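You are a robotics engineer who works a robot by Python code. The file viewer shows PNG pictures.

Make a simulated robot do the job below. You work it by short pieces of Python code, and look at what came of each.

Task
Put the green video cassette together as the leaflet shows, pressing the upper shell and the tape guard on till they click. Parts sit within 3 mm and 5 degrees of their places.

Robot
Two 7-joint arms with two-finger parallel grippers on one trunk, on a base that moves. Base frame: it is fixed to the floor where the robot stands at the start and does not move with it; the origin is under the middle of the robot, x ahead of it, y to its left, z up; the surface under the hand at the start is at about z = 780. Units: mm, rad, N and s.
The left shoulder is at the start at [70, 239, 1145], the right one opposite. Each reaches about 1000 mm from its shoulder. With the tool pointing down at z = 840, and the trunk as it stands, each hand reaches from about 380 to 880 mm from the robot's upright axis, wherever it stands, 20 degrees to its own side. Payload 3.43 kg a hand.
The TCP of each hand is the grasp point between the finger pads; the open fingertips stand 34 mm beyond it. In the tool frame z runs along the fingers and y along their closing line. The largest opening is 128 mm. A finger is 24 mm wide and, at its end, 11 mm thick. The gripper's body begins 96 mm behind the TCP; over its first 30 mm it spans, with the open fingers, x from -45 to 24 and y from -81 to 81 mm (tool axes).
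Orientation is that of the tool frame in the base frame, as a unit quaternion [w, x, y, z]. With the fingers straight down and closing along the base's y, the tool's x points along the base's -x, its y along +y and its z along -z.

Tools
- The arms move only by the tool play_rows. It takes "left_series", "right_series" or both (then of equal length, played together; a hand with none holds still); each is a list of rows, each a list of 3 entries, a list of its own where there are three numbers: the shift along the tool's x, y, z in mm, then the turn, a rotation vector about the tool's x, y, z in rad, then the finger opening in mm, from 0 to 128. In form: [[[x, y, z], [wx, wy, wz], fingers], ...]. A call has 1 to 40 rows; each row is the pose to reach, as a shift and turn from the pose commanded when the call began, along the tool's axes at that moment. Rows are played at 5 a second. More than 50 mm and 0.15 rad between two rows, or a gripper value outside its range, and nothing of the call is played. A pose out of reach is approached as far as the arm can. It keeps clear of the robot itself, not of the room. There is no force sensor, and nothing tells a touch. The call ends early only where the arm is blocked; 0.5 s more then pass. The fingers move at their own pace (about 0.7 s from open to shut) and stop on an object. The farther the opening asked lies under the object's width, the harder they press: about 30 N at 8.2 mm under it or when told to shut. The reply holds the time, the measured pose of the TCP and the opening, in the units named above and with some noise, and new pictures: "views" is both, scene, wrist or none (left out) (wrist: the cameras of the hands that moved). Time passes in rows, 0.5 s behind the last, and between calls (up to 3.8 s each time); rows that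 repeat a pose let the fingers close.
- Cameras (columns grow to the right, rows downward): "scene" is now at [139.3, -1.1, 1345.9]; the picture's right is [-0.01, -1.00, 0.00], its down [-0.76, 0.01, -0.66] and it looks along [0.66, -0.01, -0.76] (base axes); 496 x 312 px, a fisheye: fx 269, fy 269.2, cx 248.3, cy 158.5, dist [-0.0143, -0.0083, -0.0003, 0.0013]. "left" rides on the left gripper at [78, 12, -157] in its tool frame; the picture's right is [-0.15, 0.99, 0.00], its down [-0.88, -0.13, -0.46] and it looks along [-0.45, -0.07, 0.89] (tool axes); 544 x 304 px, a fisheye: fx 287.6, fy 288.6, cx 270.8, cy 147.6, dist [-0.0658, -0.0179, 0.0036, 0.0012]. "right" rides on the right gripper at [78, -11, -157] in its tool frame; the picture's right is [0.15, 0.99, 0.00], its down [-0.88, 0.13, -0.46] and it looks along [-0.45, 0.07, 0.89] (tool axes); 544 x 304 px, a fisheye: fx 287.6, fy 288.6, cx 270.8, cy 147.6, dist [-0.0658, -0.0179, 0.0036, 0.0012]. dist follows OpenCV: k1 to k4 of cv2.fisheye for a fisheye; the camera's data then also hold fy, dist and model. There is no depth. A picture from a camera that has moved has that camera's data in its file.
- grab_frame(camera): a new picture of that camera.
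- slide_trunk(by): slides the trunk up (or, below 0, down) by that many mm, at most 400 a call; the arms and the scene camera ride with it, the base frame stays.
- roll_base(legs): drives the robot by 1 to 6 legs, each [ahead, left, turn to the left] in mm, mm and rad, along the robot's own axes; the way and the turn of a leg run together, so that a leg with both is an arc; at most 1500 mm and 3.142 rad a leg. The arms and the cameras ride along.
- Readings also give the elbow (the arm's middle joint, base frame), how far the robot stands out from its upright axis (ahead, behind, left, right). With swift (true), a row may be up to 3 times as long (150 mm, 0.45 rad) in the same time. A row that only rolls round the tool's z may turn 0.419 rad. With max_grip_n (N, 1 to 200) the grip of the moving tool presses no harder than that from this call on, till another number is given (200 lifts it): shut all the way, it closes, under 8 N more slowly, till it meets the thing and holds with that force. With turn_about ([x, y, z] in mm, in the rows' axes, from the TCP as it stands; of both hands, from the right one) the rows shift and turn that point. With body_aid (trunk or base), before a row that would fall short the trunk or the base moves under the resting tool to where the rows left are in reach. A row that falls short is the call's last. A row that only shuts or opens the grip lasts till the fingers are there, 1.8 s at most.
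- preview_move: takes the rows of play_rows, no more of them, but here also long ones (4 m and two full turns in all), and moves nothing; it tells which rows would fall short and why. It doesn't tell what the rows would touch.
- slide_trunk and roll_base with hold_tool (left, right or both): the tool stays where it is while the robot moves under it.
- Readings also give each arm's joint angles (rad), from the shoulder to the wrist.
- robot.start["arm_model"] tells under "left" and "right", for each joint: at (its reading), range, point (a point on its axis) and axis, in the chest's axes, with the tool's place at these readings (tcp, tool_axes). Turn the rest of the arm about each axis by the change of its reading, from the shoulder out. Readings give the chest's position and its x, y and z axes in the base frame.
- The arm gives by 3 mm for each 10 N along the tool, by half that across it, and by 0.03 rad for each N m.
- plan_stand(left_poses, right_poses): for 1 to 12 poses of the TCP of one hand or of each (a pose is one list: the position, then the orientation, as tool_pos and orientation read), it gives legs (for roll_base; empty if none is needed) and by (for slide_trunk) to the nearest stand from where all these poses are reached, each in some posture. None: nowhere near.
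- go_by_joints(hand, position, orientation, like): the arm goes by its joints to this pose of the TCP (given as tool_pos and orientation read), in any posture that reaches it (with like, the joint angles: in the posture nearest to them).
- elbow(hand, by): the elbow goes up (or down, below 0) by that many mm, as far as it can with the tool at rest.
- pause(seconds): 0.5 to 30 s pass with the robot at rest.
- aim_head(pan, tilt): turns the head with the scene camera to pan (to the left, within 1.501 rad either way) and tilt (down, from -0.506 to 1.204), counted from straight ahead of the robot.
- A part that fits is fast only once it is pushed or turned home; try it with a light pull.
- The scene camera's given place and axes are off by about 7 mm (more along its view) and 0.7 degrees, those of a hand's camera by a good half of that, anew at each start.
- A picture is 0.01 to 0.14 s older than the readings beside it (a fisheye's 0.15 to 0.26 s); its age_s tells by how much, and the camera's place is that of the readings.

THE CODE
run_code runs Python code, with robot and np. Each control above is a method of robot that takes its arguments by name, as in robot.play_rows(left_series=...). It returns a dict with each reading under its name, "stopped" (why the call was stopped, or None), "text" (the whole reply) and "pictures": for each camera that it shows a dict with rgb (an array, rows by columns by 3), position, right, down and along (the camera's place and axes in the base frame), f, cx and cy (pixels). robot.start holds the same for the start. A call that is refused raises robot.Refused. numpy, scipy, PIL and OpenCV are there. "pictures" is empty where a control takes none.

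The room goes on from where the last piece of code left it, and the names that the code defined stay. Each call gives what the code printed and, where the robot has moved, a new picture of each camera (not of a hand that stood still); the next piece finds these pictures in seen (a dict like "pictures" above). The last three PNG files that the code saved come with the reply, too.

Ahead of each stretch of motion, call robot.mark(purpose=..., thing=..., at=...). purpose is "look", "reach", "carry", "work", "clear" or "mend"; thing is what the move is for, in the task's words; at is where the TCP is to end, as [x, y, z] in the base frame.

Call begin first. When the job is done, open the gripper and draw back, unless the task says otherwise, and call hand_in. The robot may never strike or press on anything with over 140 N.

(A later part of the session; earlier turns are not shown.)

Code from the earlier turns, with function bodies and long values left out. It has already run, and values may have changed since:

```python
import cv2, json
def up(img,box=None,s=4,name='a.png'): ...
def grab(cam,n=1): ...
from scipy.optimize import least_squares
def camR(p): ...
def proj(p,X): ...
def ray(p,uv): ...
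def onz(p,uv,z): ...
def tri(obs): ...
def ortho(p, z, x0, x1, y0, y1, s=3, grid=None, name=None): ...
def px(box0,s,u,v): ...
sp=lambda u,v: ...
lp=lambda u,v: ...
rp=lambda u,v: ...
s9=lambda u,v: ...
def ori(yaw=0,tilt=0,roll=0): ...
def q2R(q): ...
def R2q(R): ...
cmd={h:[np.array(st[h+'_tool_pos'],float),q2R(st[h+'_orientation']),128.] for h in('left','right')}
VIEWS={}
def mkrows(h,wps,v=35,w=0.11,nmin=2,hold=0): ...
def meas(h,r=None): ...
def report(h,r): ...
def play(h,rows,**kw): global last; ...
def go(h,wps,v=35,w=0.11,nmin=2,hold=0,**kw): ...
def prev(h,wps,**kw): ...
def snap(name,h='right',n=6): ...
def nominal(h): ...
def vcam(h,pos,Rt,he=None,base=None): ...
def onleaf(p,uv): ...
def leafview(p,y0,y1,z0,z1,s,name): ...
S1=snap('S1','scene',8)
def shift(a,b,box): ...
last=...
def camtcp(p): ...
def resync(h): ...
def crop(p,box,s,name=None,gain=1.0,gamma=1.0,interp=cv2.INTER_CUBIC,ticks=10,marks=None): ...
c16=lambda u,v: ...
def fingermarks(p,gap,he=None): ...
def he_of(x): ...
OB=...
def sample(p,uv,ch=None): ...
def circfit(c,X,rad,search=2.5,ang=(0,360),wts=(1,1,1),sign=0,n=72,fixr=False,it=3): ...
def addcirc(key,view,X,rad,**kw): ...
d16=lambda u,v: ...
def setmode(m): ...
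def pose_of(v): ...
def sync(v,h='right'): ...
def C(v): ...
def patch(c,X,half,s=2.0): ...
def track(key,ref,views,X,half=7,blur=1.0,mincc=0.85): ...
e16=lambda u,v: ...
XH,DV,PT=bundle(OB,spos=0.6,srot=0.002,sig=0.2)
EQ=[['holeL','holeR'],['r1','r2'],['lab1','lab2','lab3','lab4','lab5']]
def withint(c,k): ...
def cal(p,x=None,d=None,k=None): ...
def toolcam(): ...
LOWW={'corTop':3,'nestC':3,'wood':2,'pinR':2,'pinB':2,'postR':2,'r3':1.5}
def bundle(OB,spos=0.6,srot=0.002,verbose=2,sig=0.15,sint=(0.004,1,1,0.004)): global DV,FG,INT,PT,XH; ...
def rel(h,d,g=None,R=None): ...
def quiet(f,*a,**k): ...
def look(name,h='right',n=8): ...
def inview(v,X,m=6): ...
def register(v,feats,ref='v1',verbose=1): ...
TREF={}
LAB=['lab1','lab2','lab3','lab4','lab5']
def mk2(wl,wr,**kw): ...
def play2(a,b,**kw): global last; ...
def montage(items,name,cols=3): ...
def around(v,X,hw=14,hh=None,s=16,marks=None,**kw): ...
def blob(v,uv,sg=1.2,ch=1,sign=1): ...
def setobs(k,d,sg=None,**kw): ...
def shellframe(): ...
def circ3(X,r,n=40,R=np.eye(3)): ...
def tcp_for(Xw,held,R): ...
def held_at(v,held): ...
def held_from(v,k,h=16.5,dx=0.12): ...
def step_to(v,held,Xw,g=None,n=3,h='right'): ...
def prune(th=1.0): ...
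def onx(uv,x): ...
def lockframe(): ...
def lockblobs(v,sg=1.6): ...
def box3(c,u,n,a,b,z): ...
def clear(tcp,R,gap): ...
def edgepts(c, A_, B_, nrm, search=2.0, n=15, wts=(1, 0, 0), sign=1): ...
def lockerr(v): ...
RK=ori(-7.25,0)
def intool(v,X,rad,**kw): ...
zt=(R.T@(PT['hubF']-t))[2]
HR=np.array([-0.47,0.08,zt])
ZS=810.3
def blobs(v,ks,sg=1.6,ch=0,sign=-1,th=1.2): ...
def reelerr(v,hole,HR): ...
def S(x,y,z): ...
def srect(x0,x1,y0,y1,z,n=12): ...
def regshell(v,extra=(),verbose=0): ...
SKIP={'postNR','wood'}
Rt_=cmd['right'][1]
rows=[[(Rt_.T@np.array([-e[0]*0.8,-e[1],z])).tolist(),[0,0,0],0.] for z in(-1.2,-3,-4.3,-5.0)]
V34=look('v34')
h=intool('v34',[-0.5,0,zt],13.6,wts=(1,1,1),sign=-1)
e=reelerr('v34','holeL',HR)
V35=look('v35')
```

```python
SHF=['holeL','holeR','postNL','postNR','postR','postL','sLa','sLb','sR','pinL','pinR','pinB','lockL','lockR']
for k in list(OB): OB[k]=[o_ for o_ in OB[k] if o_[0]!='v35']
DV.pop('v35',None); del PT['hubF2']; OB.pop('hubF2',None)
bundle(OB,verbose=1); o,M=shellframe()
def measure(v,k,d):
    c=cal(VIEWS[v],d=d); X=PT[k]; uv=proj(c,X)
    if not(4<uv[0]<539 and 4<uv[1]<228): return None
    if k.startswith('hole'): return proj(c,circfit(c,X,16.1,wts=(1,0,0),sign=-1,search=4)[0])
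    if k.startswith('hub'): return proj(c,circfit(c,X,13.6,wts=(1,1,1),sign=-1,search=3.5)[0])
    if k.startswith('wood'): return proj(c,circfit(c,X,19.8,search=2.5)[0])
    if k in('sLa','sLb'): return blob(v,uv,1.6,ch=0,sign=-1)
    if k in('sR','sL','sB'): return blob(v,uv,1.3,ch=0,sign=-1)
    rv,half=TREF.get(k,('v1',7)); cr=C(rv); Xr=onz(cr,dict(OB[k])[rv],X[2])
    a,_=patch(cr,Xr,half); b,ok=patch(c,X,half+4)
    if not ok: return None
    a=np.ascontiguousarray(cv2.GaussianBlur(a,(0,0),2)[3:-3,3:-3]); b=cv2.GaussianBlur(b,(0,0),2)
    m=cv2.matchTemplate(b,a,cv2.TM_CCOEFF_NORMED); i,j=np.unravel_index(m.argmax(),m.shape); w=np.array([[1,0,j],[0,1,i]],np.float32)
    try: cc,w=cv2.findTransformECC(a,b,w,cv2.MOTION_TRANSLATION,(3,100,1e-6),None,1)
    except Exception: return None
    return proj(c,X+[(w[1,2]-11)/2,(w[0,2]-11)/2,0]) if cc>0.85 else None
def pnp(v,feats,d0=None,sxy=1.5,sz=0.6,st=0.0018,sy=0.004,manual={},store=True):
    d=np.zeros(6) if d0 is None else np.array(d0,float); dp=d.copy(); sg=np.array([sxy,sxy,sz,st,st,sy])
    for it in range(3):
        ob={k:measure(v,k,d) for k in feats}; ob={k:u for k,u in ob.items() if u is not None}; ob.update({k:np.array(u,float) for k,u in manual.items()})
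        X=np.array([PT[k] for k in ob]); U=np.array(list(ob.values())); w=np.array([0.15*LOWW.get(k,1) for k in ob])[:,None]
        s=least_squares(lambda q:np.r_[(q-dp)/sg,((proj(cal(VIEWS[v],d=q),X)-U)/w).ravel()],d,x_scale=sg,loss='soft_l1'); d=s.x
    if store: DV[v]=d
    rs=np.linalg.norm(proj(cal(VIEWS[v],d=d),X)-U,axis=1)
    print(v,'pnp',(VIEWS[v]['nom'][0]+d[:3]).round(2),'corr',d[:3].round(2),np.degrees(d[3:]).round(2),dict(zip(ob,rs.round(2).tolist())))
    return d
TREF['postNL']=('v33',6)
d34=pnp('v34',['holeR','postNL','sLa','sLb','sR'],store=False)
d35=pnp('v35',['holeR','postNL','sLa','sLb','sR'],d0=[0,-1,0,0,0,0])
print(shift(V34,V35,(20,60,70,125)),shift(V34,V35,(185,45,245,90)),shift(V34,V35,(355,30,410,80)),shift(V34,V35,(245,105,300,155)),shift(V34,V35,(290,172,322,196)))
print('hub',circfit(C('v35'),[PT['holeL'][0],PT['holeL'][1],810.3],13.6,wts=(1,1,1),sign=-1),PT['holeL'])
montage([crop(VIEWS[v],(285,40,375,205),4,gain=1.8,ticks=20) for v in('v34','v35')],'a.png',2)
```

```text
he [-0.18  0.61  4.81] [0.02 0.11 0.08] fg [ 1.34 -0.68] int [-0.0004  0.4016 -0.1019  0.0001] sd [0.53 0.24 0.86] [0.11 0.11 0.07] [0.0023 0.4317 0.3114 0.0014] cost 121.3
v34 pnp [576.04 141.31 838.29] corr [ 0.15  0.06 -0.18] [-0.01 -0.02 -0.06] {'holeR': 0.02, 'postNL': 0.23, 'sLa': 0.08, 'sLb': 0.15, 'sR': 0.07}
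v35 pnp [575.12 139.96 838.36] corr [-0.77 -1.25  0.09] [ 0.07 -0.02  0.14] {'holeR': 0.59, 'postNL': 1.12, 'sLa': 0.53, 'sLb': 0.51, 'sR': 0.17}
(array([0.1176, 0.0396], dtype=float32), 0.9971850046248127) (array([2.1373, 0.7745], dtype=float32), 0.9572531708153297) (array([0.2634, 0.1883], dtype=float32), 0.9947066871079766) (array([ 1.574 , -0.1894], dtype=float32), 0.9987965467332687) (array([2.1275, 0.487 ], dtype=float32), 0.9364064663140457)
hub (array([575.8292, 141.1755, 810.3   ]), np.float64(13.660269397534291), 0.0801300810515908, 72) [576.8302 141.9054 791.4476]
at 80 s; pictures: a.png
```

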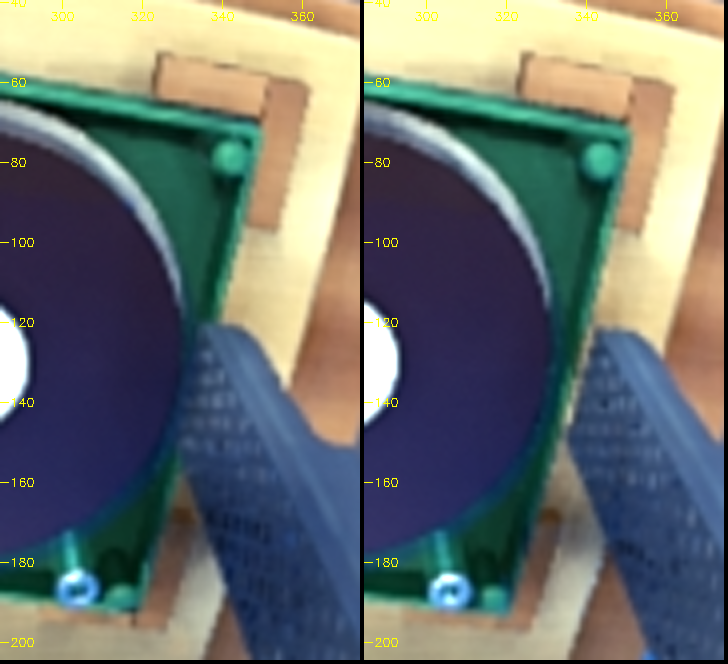

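```python
t35,R35=VIEWS['v35']['nom']; cmd['right'][0]=t35.copy(); cmd['right'][1]=R35.copy(); p0=t35
E=PT['hubE']; RE=ori(-45,0); G=E+[0,0,34-5.5]; print(G)
robot.mark(purpose='reach',thing='empty reel',at=G.tolist())
W=[(p0+[0,-1,16],RK,99),(p0+[5,-45,34],ori(-11),102),(G+[-8,50,40],ori(-39),102),(G+[0,2,18],RE,102),(G+[0,0,2],RE,102)]
r=go('right',W,v=34)
V36=look('v36'); print(last['chest position'])
up(V36['rgb'],None,2.6,'a.png')
```

```text
[ 626.9984 -204.7326  838.5308]
right t 83.9 pos [ 624.  -206.1  841.7] err [-3.  -1.4  1.2] roterr(deg,base) [-0.19 -0.17 -0.28] gap 101.8 stopped None
v36 camTCP [ 625.3  -207.14  843.49] read [ 624.  -206.2  841.6] cmd [ 627.   -204.73  840.53] rot vs cmd [ 0.12 -0.17 -0.31] gap 101.8
[4.8, 1.1, 1141.8]
at 84 s; pictures: scene, right, a.png
```

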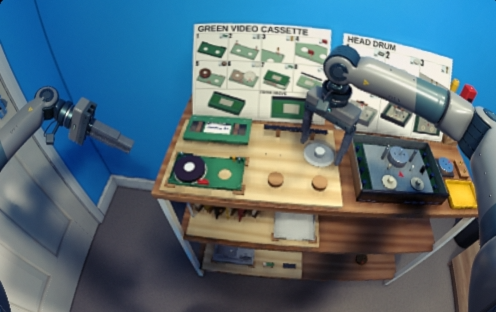

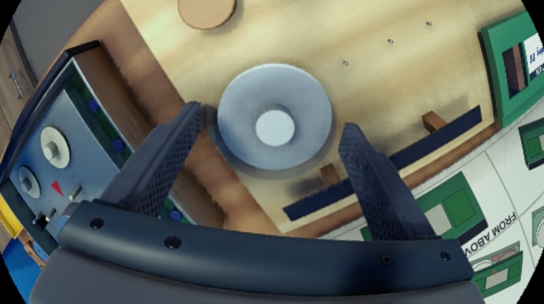

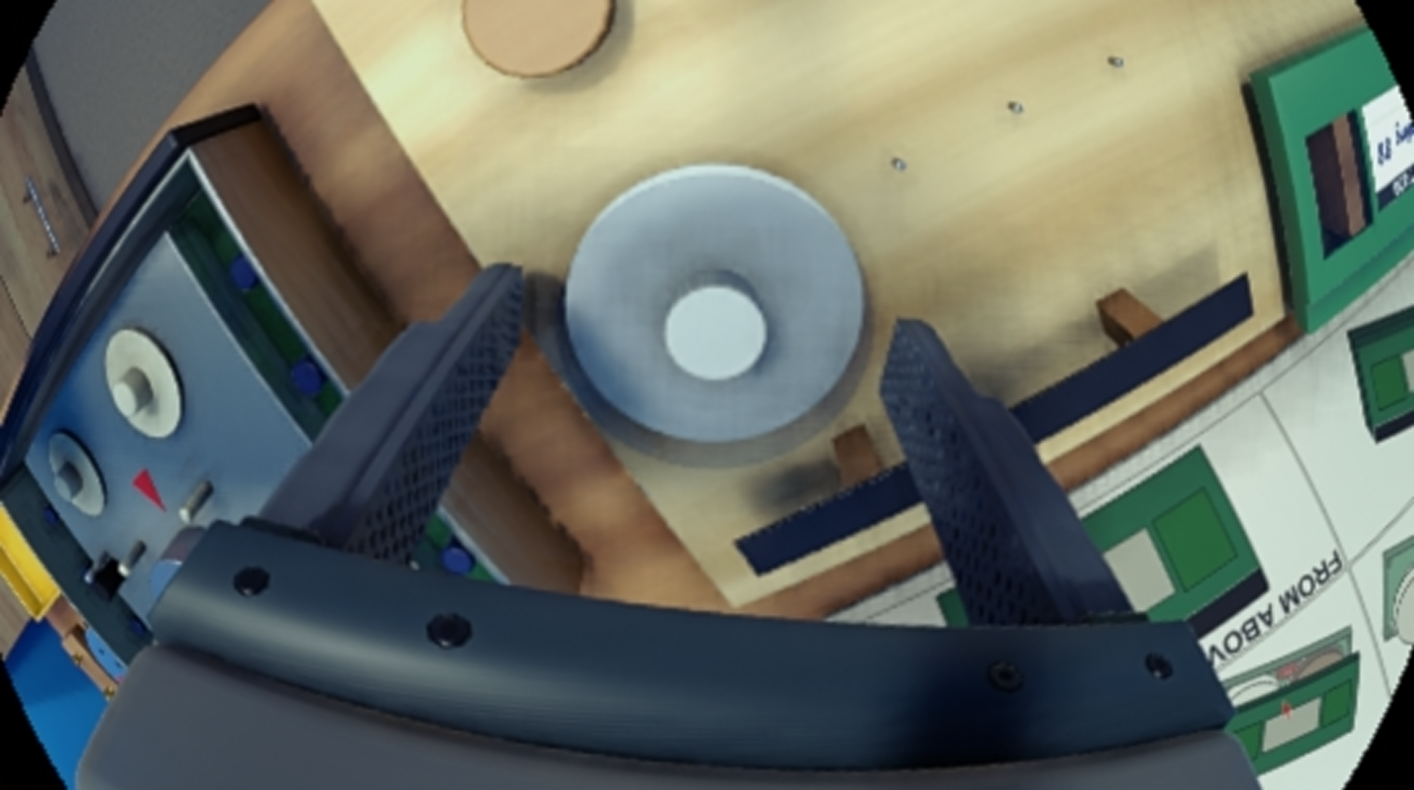

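```python
register('v36',['hubE','wood','lab2'],verbose=1); prune()
t,R=pose_of('v36'); print('hub in tool',R.T@(PT['hubE']-t),R[:,2])
sync('v36'); G=PT['hubE']+[0,0,34-5.6]
rows=mkrows('right',[(G,cmd['right'][1],96)],nmin=3); rows=rows+[[rows[-1][0],rows[-1][1],0.0]]
r=play('right',rows,max_grip_n=14)
V37=look('v37'); print(last['chest position'])
d=pnp('v37',['wood','lab2'],d0=DV['v36']*0.5,sxy=0.6,sy=0.002)
t,R=pose_of('v37'); hE=R.T@(PT['hubE']-t); print('hub (as it stood) in tool',hE,R[:,2])
zE=hE[2]; print(intool('v37',[0,0,zE],13.6,wts=(1,1,1),sign=-1),intool('v36',[0,2,zE+3.5],13.6,wts=(1,1,1),sign=-1))
tc=toolcam()
crop(V37,(150,40,400,220),5.4,'a.png',gain=1.2,ticks=20,marks=[proj(C('v37'),circ3(PT['hubE'],q)) for q in(13.6,43.5)]);
```

```text
he [-0.15  0.61  4.68] [0.03 0.12 0.09] fg [ 1.38 -0.67] int [-0.0005  0.3851 -0.0935  0.0001] sd [0.53 0.24 0.86] [0.11 0.1  0.07] [0.0022 0.4221 0.2997 0.0013] cost 121.8
v36 pose [ 624.82 -206.21  842.64] corr [0.18 0.46 0.09] [ 0.03 -0.01 -0.  ] rot vs cmd [-0.01 -0.18 -0.3 ] res {'hubE': 0.01, 'lab2': 0.01}
hub in tool [-0.4065  2.3992 32.5271] [ 0.0031 -0.0002 -1.    ]
right t 86.8 pos [ 627.4 -203.3  837.6] err [ 0.5  1.5 -0.9] roterr(deg,base) [-0.33 -0.05 -0.09] gap 86.0 stopped None
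v37 camTCP [ 627.16 -203.89  838.79] read [ 627.3 -203.1  837.7] cmd [ 626.92 -204.81  838.51] rot vs cmd [-0.16 -0.05  0.12] gap 86.0
[4.8, 1.2, 1141.8]
v37 pnp [ 627.14 -203.19  838.25] corr [-0.09  0.31  0.01] [ 0.01 -0.    0.03] {'lab2': 0.01}
hub (as it stood) in tool [-0.83   -1.2956 28.1458] [ 0.004  -0.0043 -1.    ]
(array([-0.3589,  0.0649, 28.1458]), np.float64(13.560906473375839), 0.07209791853614345, 72) (array([-0.036 ,  2.3264, 31.6458]), np.float64(13.457481689666901), 0.08118958299495649, 72)
at 87 s; pictures: scene, right, a.png
```

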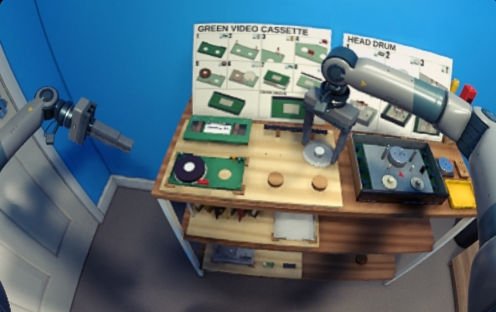

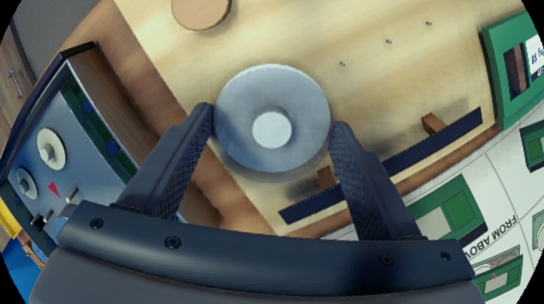

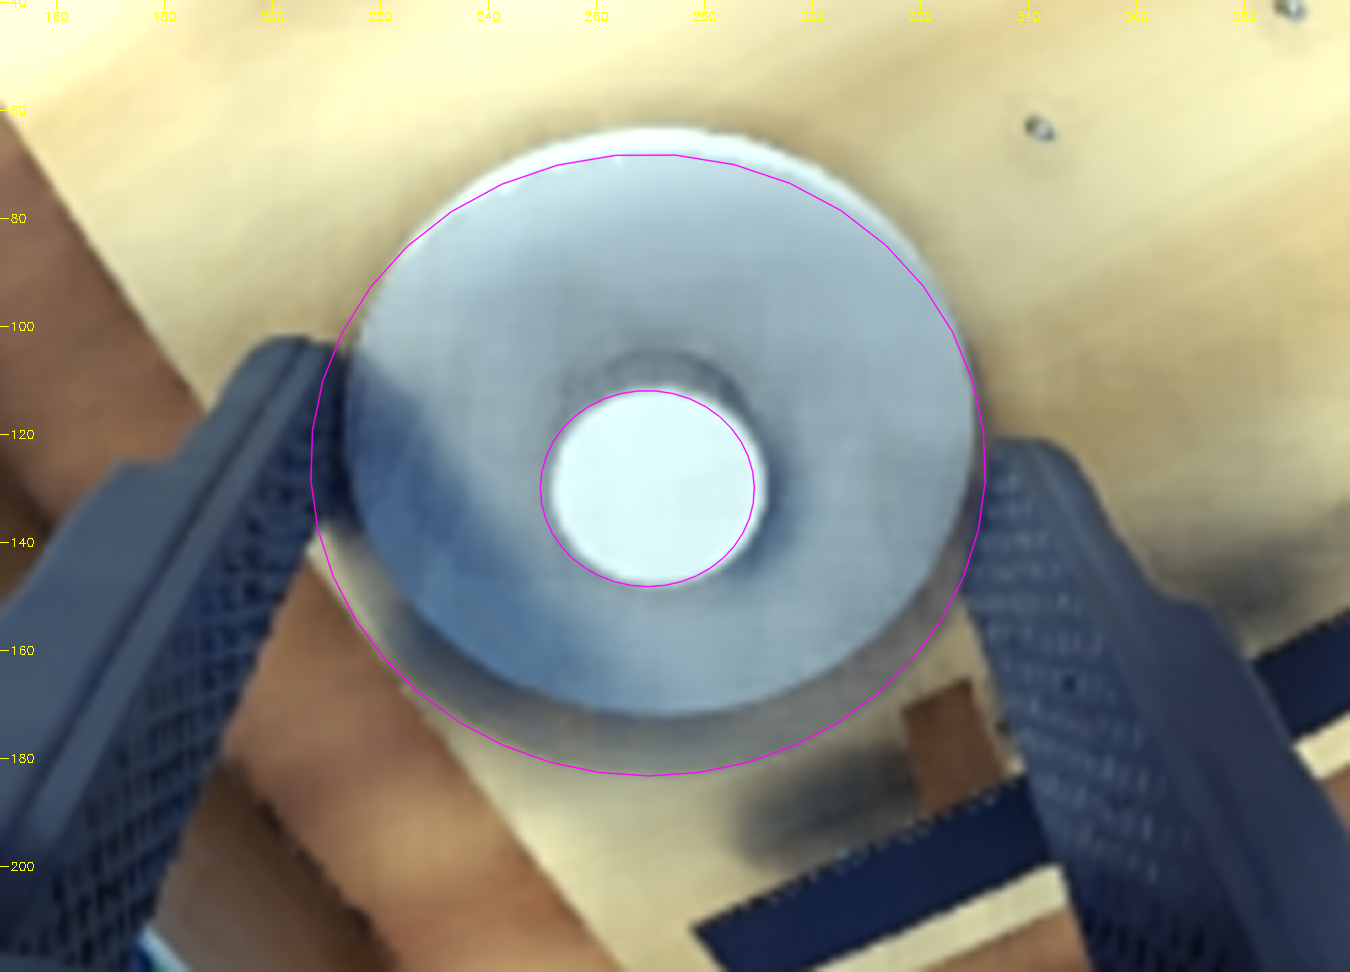

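```python
HE_=np.array([-0.36,0.06,zE]); sync('v37'); p0=cmd['right'][0]
robot.mark(purpose='carry',thing='empty reel',at=[565.5,52.4,838.5])
W=[(p0+[0,1,14],cmd['right'][1],0),(p0+[-10,38,32],ori(-50),0),([571,-6,872],ori(-72),0)]
r=go('right',W,v=26)
V38=look('v38'); print(last['chest position'])
print(intool('v38',[-0.3,0,zE],13.6,wts=(1,1,1),sign=-1))
up(V38['rgb'],None,2.6,'a.png')
```

```text
right t 89.9 pos [571.7  -6.7 872.4] err [ 0.7 -0.7  0.4] roterr(deg,base) [-0.03  0.16 -0.02] gap 86.0 stopped None
v38 camTCP [571.98  -7.34 872.63] read [571.8  -6.6 871.9] cmd [571.  -6. 872.] rot vs cmd [0.24 0.13 0.07] gap 86.0
[4.7, 1.5, 1142.3]
(array([-0.4549,  0.0062, 28.1458]), np.float64(13.60413962671837), 0.14896545138285422, 52)
at 90 s; pictures: scene, right, a.png
```

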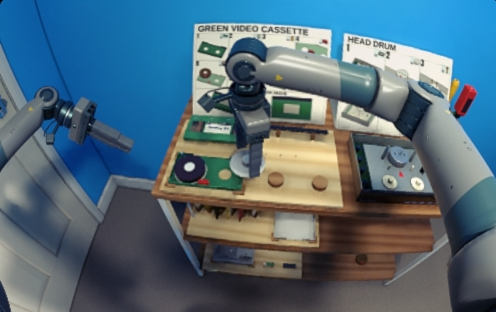

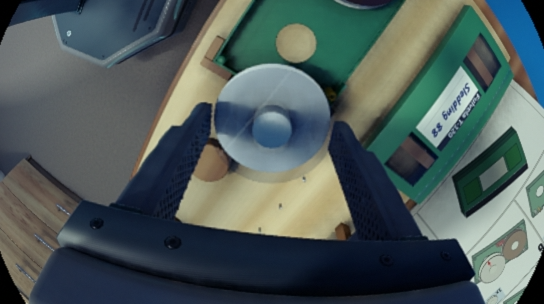

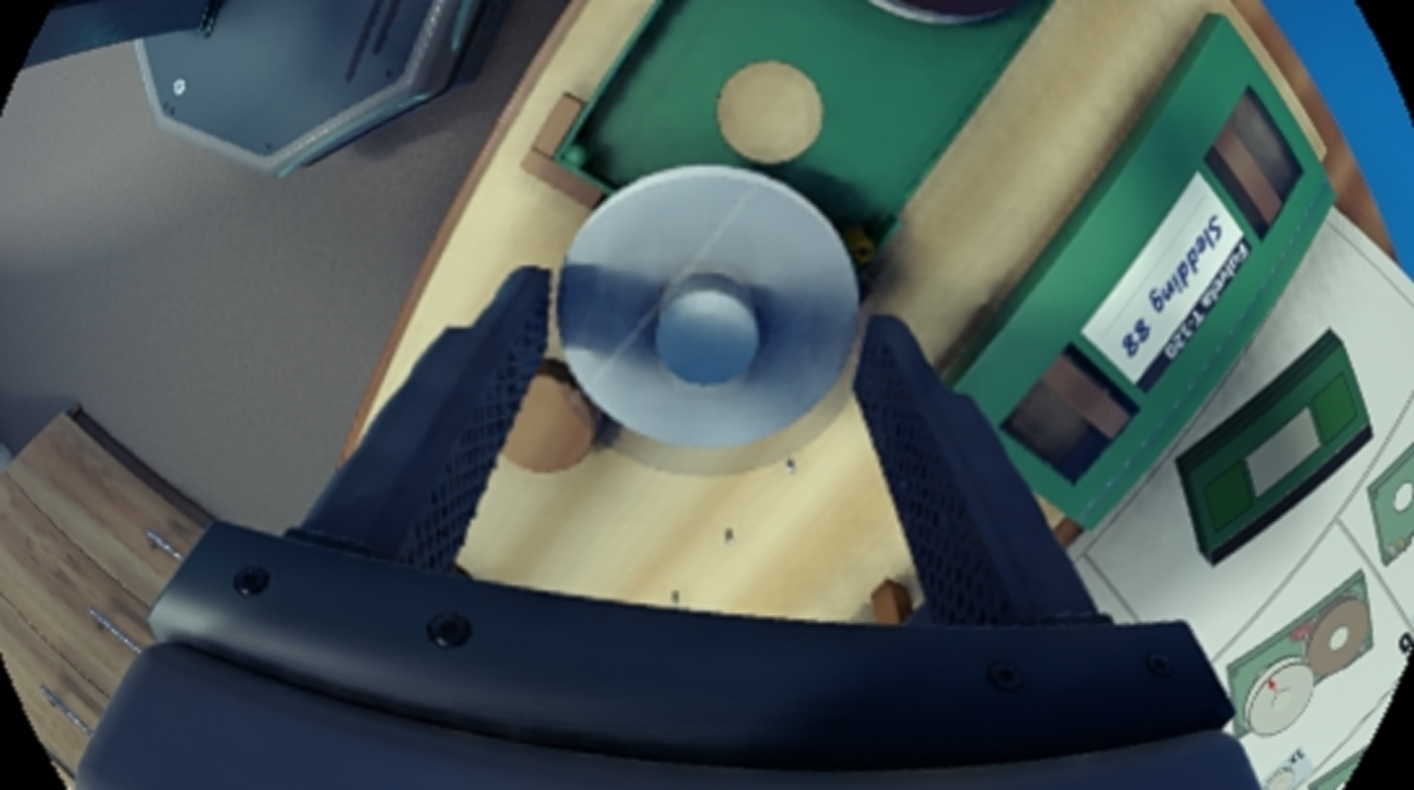

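```python
for k in('wood2',):
    PT[k]=np.array([542,-76.2,PT['wood'][2]]); LOWW[k]=2; OB[k]=[]
    for v in('v32','v33','v34'): addcirc(k,v,PT[k],19.8,search=3)
EQ.append(['wood','wood2'])
register('v38',LAB,verbose=1); prune()
hR=circfit(C('v38'),PT['holeR']+[0.3,1.6,0],16.1,wts=(1,0,0),sign=-1,search=4); print(hR,hR[0]-PT['holeR'])
uv=blob('v38',proj(C('v38'),PT['postNR']+[0.3,1.6,0]),2.5); print('postNR now',onz(C('v38'),uv,PT['postNR'][2])-PT['postNR'])
PT['holeR2']=hR[0]
sync('v38'); RE2=ori(-77,0)
tg=tcp_for([hR[0][0],hR[0][1],ZS+21],HE_,RE2); print(tg)
r=go('right',[(tg+[0.5,-10,6],RE2,0),(tg,RE2,0)],v=18)
V39=look('v39'); print(last['chest position'])
register('v39',LAB,verbose=0); prune()
e=reelerr('v39','holeR2',HE_)
up(V39['rgb'],None,2.6,'a.png')
```

```text
wood2 v32 [541.69 -75.92 804.2 ] r 19.56 res 0.22 72 [50.11 85.98]
wood2 v33 [541.86 -75.61 804.2 ] r 19.65 res 0.18 72 [42.38 93.17]
wood2 v34 [542.05 -75.77 804.2 ] r 19.66 res 0.2 72 [39.51 94.5 ]
he [-0.1   0.59  4.53] [0.03 0.13 0.09] fg [ 1.43 -0.66] int [-0.0007  0.373  -0.097   0.0003] sd [0.51 0.24 0.82] [0.11 0.1  0.07] [0.0022 0.4134 0.298  0.0013] cost 123.7
v38 pose [571.98  -6.69 872.14] corr [ 0.09  0.28 -0.13] [0.   0.01 0.03] rot vs cmd [0.14 0.2  0.05] res {'lab1': 0.08, 'lab2': 0.07, 'lab3': 0.18, 'lab4': 0.14, 'lab5': 0.06}
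(array([565.2818,  50.6781, 791.7571]), np.float64(16.40379592822032), 0.10021943405073763, 72) [0.2082 0.0207 0.    ]
postNR now [0.1411 0.219  0.    ]
[565.1423  51.0154 859.4458]
right t 91.9 pos [565.5  50.9 858.3] err [ 0.4 -0.1 -1.1] roterr(deg,base) [-0.14 -0.18  0.24] gap 86.0 stopped None
v39 camTCP [564.6   51.37 859.63] read [565.1  51.3 858.2] cmd [565.14  51.02 859.45] rot vs cmd [ 0.02 -0.29  0.28] gap 86.0
[4.7, 1.7, 1142.3]
v39 pose [564.99  50.87 858.98] corr [ 0.14 -0.47  0.07] [-0.   -0.02 -0.08] rot vs cmd [-0.07 -0.26  0.18] res {'lab1': 0.05, 'lab2': 0.11, 'lab3': 0.05, 'lab4': 0.09, 'lab5': 0.04}
v39 reel boss - seat [ 0.06 -0.2  20.54] tool z [ 0.0045 -0.0011 -1.    ]
at 92 s; pictures: scene, right, a.png
```

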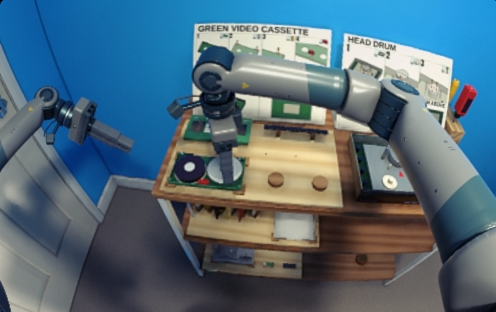

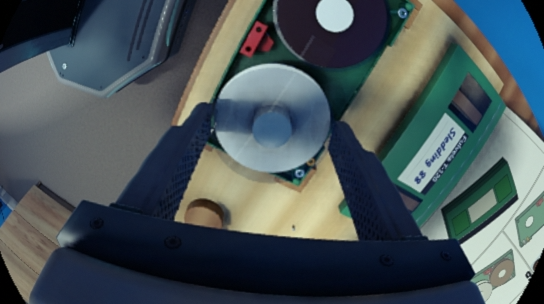

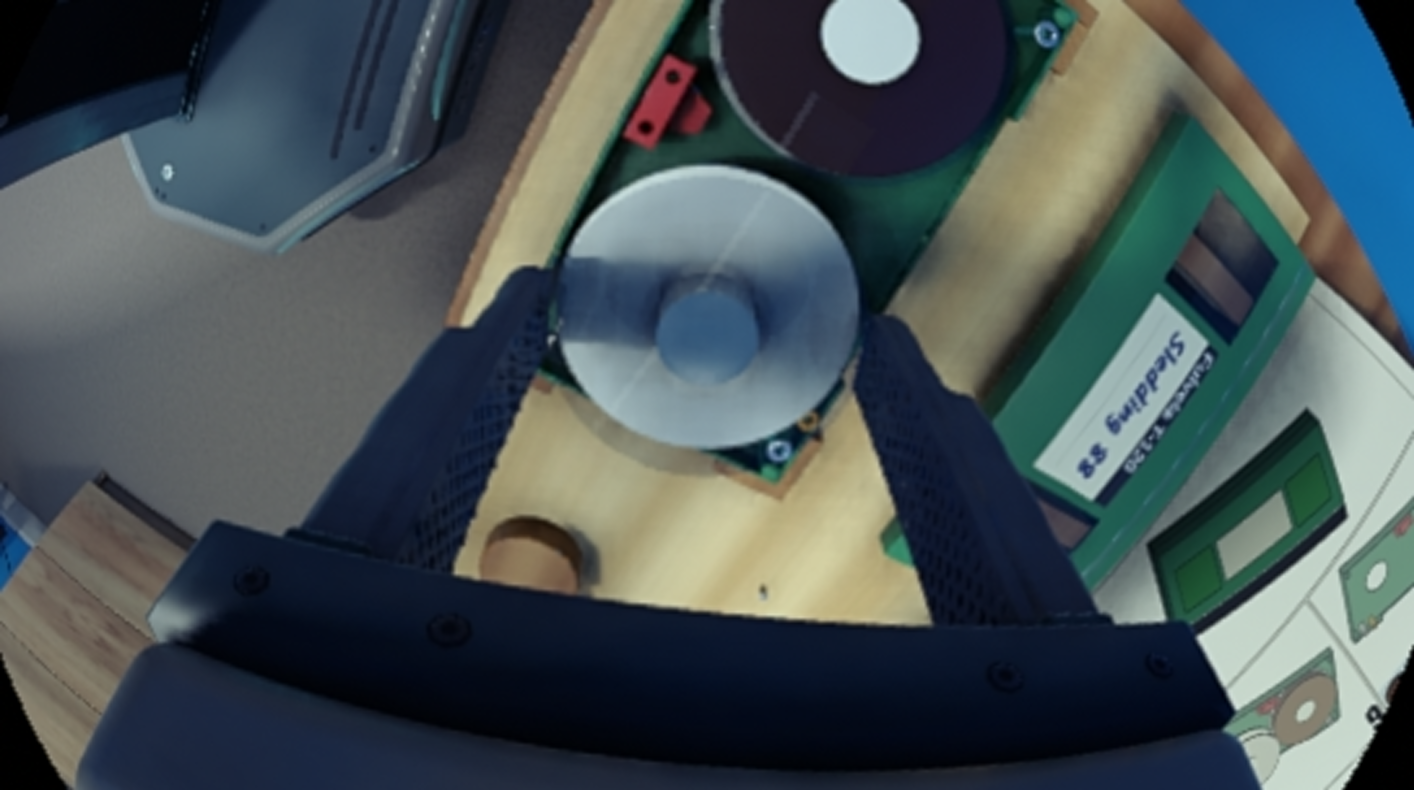

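```python
PT['sL']=np.array([PT['pinL'][0],PT['pinL'][1],PT['sR'][2]]); PT['sB']=np.array([PT['pinB'][0],PT['pinB'][1],PT['sR'][2]]); LOWW.update(sL=2,sB=2)
for k in('sLa','sLb','sR','sL','sB'):
    uv=measure('v39',k,DV['v39']); print(k,(onz(C('v39'),uv,PT[k][2])-PT[k]).round(2))
hf=circfit(C('v39'),[PT['holeL'][0],PT['holeL'][1],810.6],13.6,wts=(1,1,1),sign=-1); print(hf,PT['holeL'])
blobs('v39',['sLa','sLb']); blobs('v39',['sR'],1.3); 
bundle(OB,verbose=1); prune()
PT['holeR2']=circfit(C('v38'),PT['holeR'],16.1,wts=(1,0,0),sign=-1,search=4)[0]; print(PT['holeR2']-PT['holeR'])
PT['holeR2']=(PT['holeR2']+PT['holeR'])/2
ZS=PT['hubE'][2]+0.2; print('ZS',ZS)
e=reelerr('v39','holeR2',HE_)
montage([around('v39',PT[k],hw=20,hh=16,s=11,gain=1.7,marks=[PT[q] for q in('sLa','sLb','sR','sL','sB','postR','postL')]) for k in('sLa','sR','sL')],'a.png',3)
```

```text
sLa [0.77 0.91 0.  ]
sLb [0.83 0.81 0.  ]
sR [0.42 0.9  0.  ]
sL [0.45 0.42 0.  ]
sB [0.31 1.08 0.  ]
(array([576.6854, 141.8729, 810.6   ]), np.float64(13.617065353109833), 0.05111394376597822, 52) [576.7553 141.933  791.5727]
v39 sLa [ 1.5 -0.8]; v39 sLb [ 1.5  -0.65]; 
v39 sR [ 0.9 -0.7]; 
he [-0.23  0.64  4.84] [0.04 0.12 0.1 ] fg [ 1.36 -0.68] int [-0.001   0.3194 -0.1259  0.0004] sd [0.5  0.23 0.78] [0.11 0.1  0.07] [0.0022 0.4091 0.2973 0.0013] cost 127.7
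[ 0.1652 -0.0198  0.    ]
ZS 810.2056348019665
v39 reel boss - seat [-0.17 -0.27 21.02] tool z [ 0.0042 -0.0011 -1.    ]
at 92 s; pictures: a.png
```

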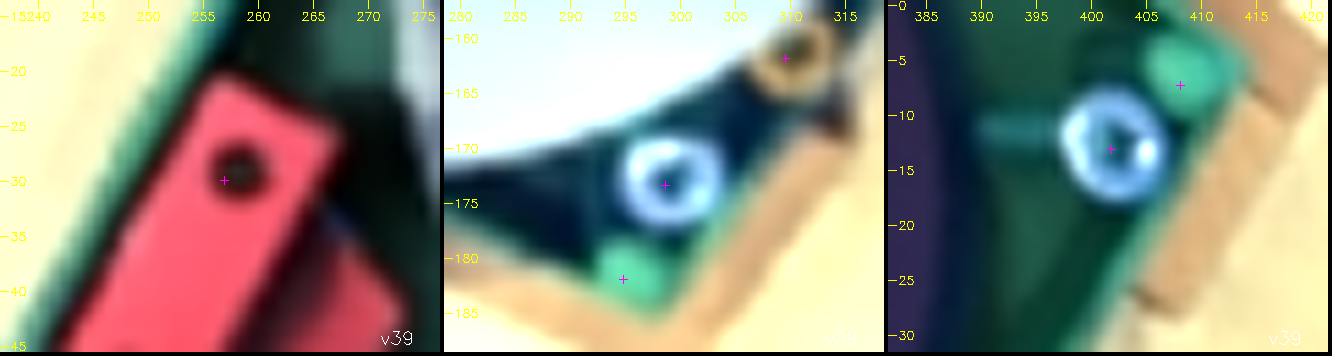

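```python
for k in SHF: OB[k]=[o_ for o_ in OB.get(k,[]) if o_[0]!='v39']
bundle(OB,verbose=0)
PT['sL']=np.array([PT['pinL'][0],PT['pinL'][1],PT['sR'][2]]); PT['sB']=np.array([PT['pinB'][0],PT['pinB'][1],PT['sR'][2]])
DVW={'v39':DV['v39'].copy()}
_measure=measure
def measure(v,k,d):
    if k in('postR','postL') and v not in dict(OB[k]):
        uv=proj(cal(VIEWS[v],d=d),PT[k]); return blob(v,uv,2.4) if (4<uv[0]<539 and 4<uv[1]<228) else None
    return _measure(v,k,d)
d=pnp('v39',['sLa','sLb','sR','sL','sB','postR','postL'],d0=DV['v39']+[-0.5,-0.8,0,0,0,0],sxy=1.0)
e=reelerr('v39','holeR',HE_)
sync('v39')
r=go('right',[rel('right',[-e[0],-e[1],-7]),rel('right',[-e[0],-e[1],-e[2]+6.5])],v=5)
V40=look('v40'); print(last['chest position'])
d=pnp('v40',['sLa','sLb','sR','sL','postR','postL'],d0=DV['v39']*[1,1,0,0,0,0],sxy=1.0)
e=reelerr('v40','holeR',HE_)
crop(V40,(190,0,420,210),5.4,'a.png',gain=1.5,ticks=20,marks=[proj(C('v40'),PT[k]) for k in('sLa','sLb','sR','sL','postR','postL')]);
```

```text
v39 pnp [564.25  50.03 859.71] corr [-0.61 -1.31  0.79] [ 0.09 -0.04  0.05] {'sLa': 0.35, 'sLb': 0.51, 'sR': 0.18, 'sL': 0.17, 'sB': 0.17, 'postR': 0.78, 'postL': 1.42}
v39 reel boss - seat [-0.53 -0.97 21.36] tool z [ 0.0047  0.0004 -1.    ]
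right t 93.7 pos [565.3  52.6 845.2] err [0.5 1.6 0.3] roterr(deg,base) [-0.09  0.18 -0.08] gap 86.0 stopped None
v40 camTCP [564.21  52.24 844.89] read [564.9  52.5 844.8] cmd [564.78  51.   844.85] rot vs cmd [ 0.1  -0.   -0.07] gap 86.0
[4.7, 1.7, 1142.3]
v40 pnp [564.63  51.03 844.77] corr [ 0.07 -1.34 -0.07] [ 0.09 -0.01  0.05] {'sLa': 0.3, 'sLb': 0.15, 'sR': 0.36, 'sL': 0.16, 'postR': 1.04, 'postL': 1.5}
v40 reel boss - seat [-0.22  0.1   6.42] tool z [ 0.0033  0.0021 -1.    ]
at 94 s; pictures: scene, right, a.png
```

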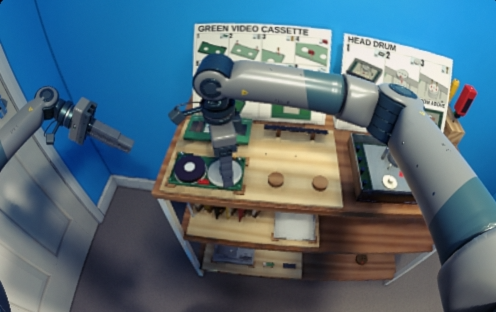

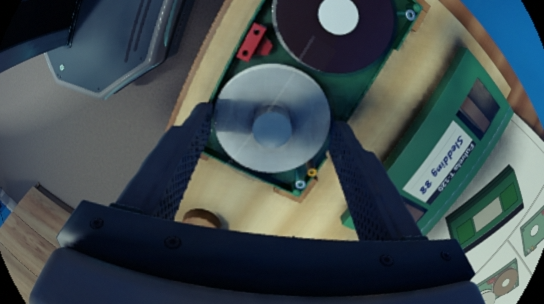

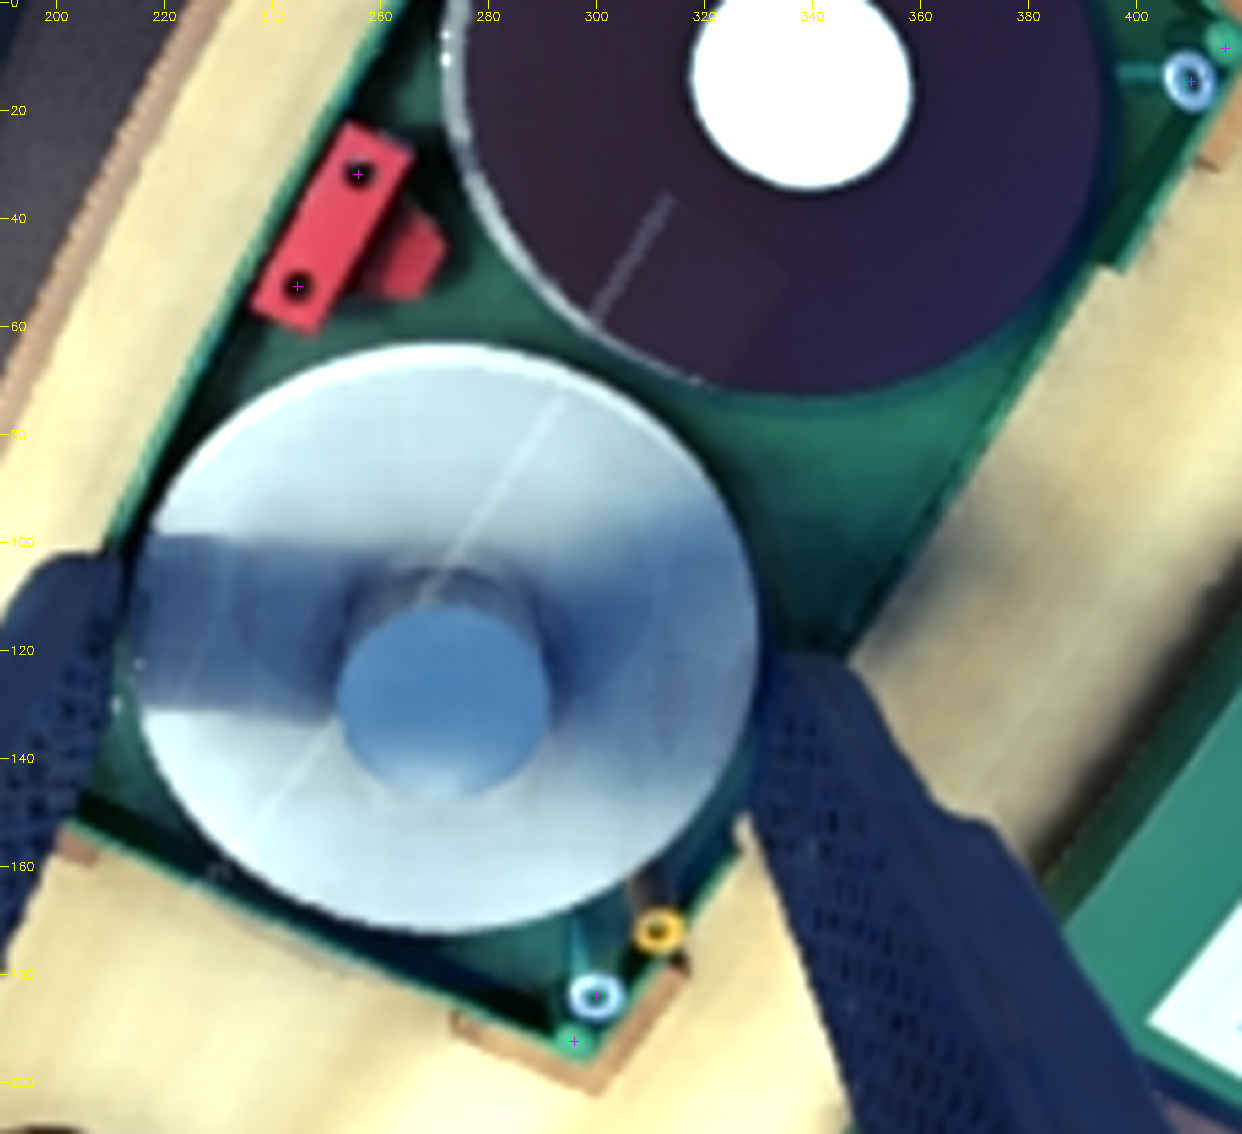

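```python
sync('v40'); Rt_=cmd['right'][1]
rows=[[(Rt_.T@np.array([0.2,-0.35,z])).tolist(),[0,0,0],0.] for z in(-1.2,-3,-4.3,-5.1)]
r=play('right',rows)
V41=look('v41'); print(last['chest position'])
d=pnp('v41',['sLa','sLb','sR','sL','sB'],d0=DV['v40']*[1,1,0,0,0,0],sxy=1.0)
e=reelerr('v41','holeR',HE_)
print(shift(V39,V41,(245,105,300,155)))
```

```text
right t 95.3 pos [565.8  51.2 838.3] err [ 1.   0.5 -1.4] roterr(deg,base) [-0.26  0.01 -0.05] gap 86.0 stopped None
v41 camTCP [564.43  51.07 839.26] read [565.8  51.2 838.2] cmd [564.83  50.68 839.67] rot vs cmd [-0.14 -0.08 -0.01] gap 86.0
[4.7, 1.7, 1142.3]
v41 pnp [564.5   50.65 839.38] corr [-0.61 -0.48  0.65] [ 0.07 -0.01 -0.01] {'sLa': 0.11, 'sLb': 0.26, 'sR': 0.39, 'sL': 0.66, 'sB': 0.03}
v41 reel boss - seat [-0.31 -0.38  1.03] tool z [ 0.004  -0.0001 -1.    ]
(array([ 0.0793, -0.1088], dtype=float32), 0.9872215170408357)
at 96 s; pictures: scene, right
```

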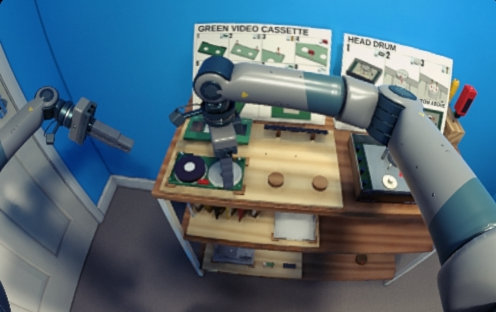

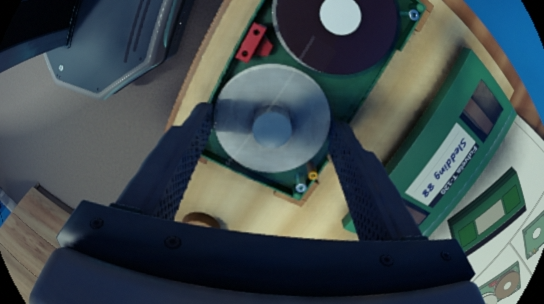

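```python
sync('v41')
robot.mark(purpose='clear',thing='empty reel',at=(cmd['right'][0]+[0,0,20]).tolist())
r=play('right',[[[0,0,0],[0,0,0],97.]])
V42=look('v42')
for nm,b in dict(hub=(245,105,300,155),lock=(235,20,272,65),hubF=(315,0,365,40),rollers=(290,168,322,200),label=(425,130,480,200),rim=(245,58,300,70)).items(): print(nm,shift(V41,V42,b))
d=pnp('v42',['sLa','sLb','sR','sL','sB'],d0=DV['v41'],sxy=0.5)
ZU=PT['lab1'][2]; print(ZU)
montage([ortho(C(v),ZU,650,800,-45,195,2.8,20) for v in('v1','v38','v39','v5')],'a.png',2)
up(S1['rgb'],(178,108,260,152),14,'b.png')
```

```text
right t 96.4 pos [565.7  51.1 838.1] err [ 1.2  0.4 -1.3] roterr(deg,base) [-0.15  0.21 -0.01] gap 96.7 stopped None
v42 camTCP [564.47  51.01 839.21] read [565.7  51.1 838.2] cmd [564.5   50.65 839.38] rot vs cmd [-0.07  0.02  0.03] gap 96.7
hub (array([-0.0623, -0.8303], dtype=float32), 0.9947722843244743)
lock (array([-0.0211, -0.105 ], dtype=float32), 0.9953227310515014)
hubF (array([ 0.122, -0.085], dtype=float32), 0.9996313384289185)
rollers (array([-0.2169, -0.0452], dtype=float32), 0.9922198031782071)
label (array([0.2004, 0.0209], dtype=float32), 0.9983373207017803)
rim (array([ 0.0523, -0.3467], dtype=float32), 0.9846609886318906)
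v42 pnp [564.68  50.69 839.64] corr [-0.4  -0.37  0.94] [ 0.15 -0.02  0.11] {'sLa': 0.21, 'sLb': 0.34, 'sR': 0.32, 'sL': 0.92, 'sB': 0.35}
815.0734339250104
at 97 s; pictures: scene, right, a.png, b.png
```

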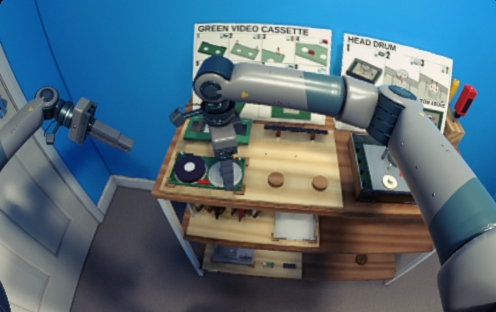

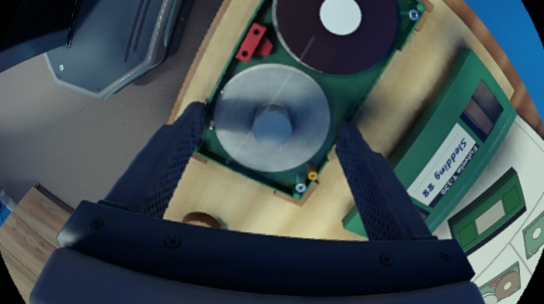

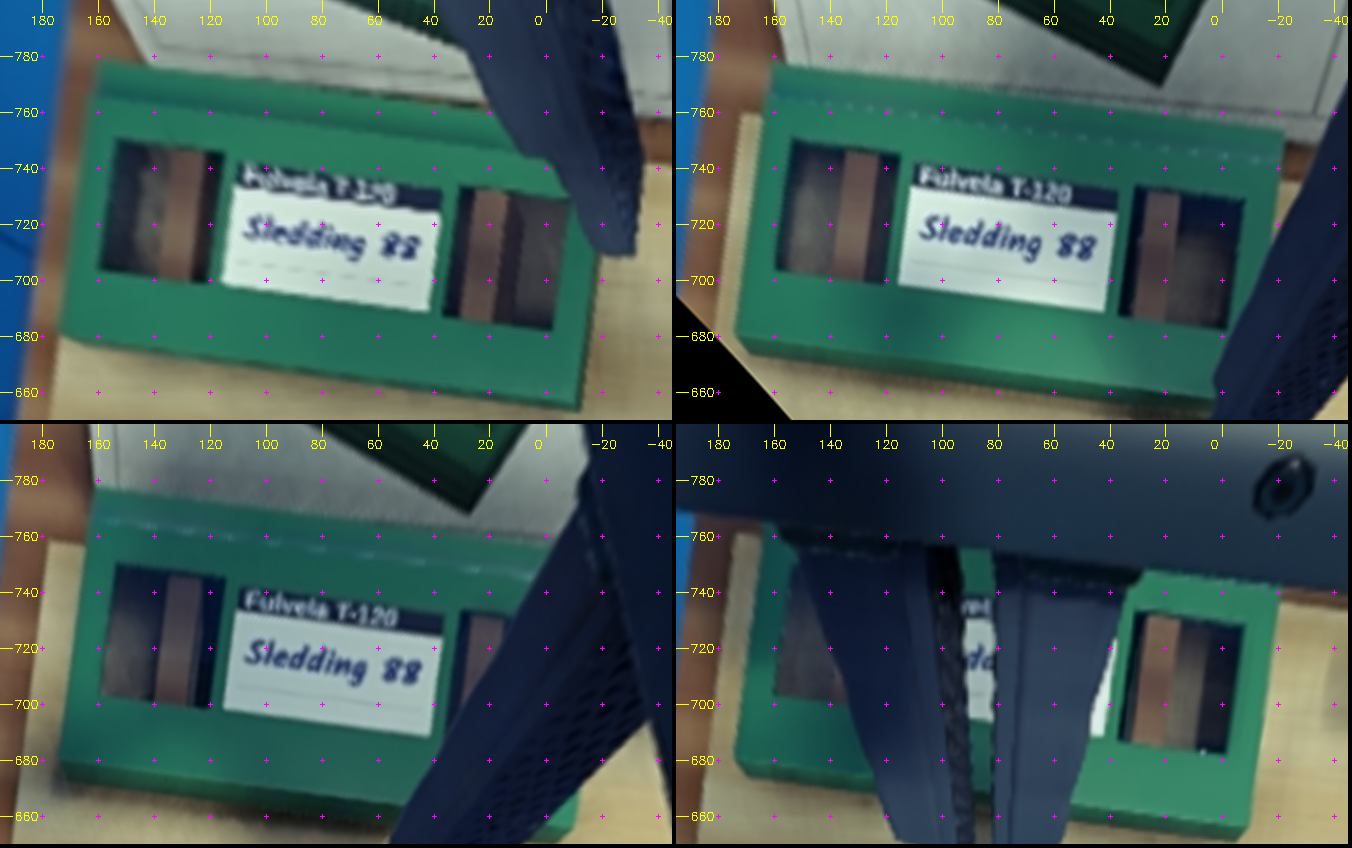

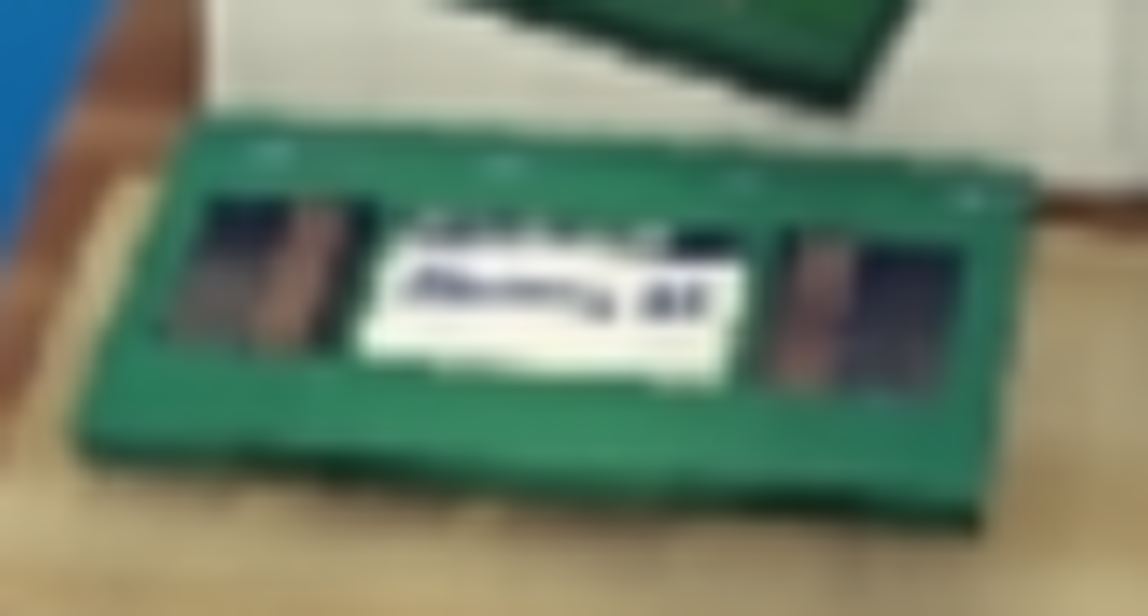

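```python
DV['v39']=DVW['v39']
for v in('v40','v41','v42'): DVW[v+'s']=DV[v].copy(); pnp(v,['lab1','lab3','lab4','lab5'],sxy=0.6,sy=0.002)
UP=dict(c=np.array([717.,77.5]),yaw=-7.0)
def U(x,y,z,up=None):
    up=up or UP; a=np.radians(up['yaw']); return np.array([up['c'][0]+x*np.cos(a)-y*np.sin(a),up['c'][1]+x*np.sin(a)+y*np.cos(a),z])
def profile(c,A_,B_,nrm,half=8,n=30,res=0.1):
    s_=np.linspace(0,1,n); t=np.arange(-half,half+1e-6,res)
    Pw=(np.array(A_)[None]*(1-s_)[:,None]+np.array(B_)[None]*s_[:,None])[:,None]+t[None,:,None]*np.array(nrm)
    return t,sample(c,proj(c,Pw)).mean(0)
import matplotlib; matplotlib.use('Agg'); import matplotlib.pyplot as plt
def plots(specs,name,cols=3):
    rows=-(-len(specs)//cols); fig,ax=plt.subplots(rows,cols,figsize=(14,3*rows)); ax=np.ravel(ax)
    for a,(title,lst) in zip(ax,specs):
        for lab,t,I in lst: a.plot(t,I,label=lab)
        a.set_title(title,fontsize=9); a.grid(True,which='both'); a.minorticks_on(); a.legend(fontsize=7)
    fig.tight_layout(); fig.savefig(name,dpi=95); plt.close(fig)
ex=U(1,0,0)-U(0,0,0); ey=U(0,1,0)-U(0,0,0)
def pr(v,A_,B_,nrm,off,ch=1,**kw):
    t,I=profile(C(v),A_,B_,nrm,**kw); return (v,t+off,I[:,ch] if ch<3 else I[:,0]-I[:,1])
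specs=[('near edge G, y 40..80',[pr(v,U(-48,45,ZU),U(-48,85,ZU),ex,-48,half=12) for v in('v1','v2','v38','v39','v13','v19')]),
('near edge G, y -85..-50',[pr(v,U(-48,-85,ZU),U(-48,-50,ZU),ex,-48,half=12) for v in('v1','v5','v6','v7','v11','v17')]),
('far edge G y 40..80',[pr(v,U(48,45,ZU),U(48,85,ZU),ex,48,half=14) for v in('v1','v38','v39','v42','leaf2')[:4]]),
('left edge R',[pr(v,U(-30,93,ZU),U(10,93,ZU),ey,93,ch=0,half=8) for v in('v1','v2','v38','v39','v5','v42')]),
('right edge R',[pr(v,U(-40,-93,ZU),U(-15,-93,ZU),ey,-93,ch=0,half=8) for v in('v1','v5','v6','v11','v17','v23','v36')]),
('right edge G',[pr(v,U(-40,-93,ZU),U(-15,-93,ZU),ey,-93,ch=1,half=12) for v in('v1','v11','v17','v23','v36')])]
plots(specs,'a.png')
for v in('v1','v38','v39','v2','v13','v5','v6','v11','v17','v23','v36'): print(v,C(v)['position'].round(0),end='; ')
montage([around('v36',U(0,-93,810),hw=30,hh=55,s=7,gain=1.6,ticks=10),around('v23',U(0,-93,810),hw=35,hh=55,s=7,gain=1.6,ticks=10)],'b.png',2)
```

```text
v40 pnp [564.86  51.87 844.78] corr [ 0.31 -0.5  -0.06] [-0.   -0.   -0.03] {'lab1': 0.06, 'lab3': 0.08, 'lab4': 0.05, 'lab5': 0.02}
v41 pnp [565.37  51.37 838.89] corr [0.26 0.23 0.16] [ 0.01 -0.01 -0.  ] {'lab1': 0.07, 'lab3': 0.01, 'lab4': 0.09, 'lab5': 0.03}
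v42 pnp [565.27  51.27 839.04] corr [0.19 0.22 0.33] [ 0.   -0.03  0.  ] {'lab1': 0.12, 'lab3': 0.03, 'lab4': 0.09, 'lab5': 0.07}
Traceback (most recent call last):
  File "code75", line 11, in <module>
    import matplotlib; matplotlib.use('Agg'); import matplotlib.pyplot as plt
    ^^^^^^^^^^^^^^^^^
ModuleNotFoundError: No module named 'matplotlib'
at 97 s; pictures: none, as the robot has not moved
```

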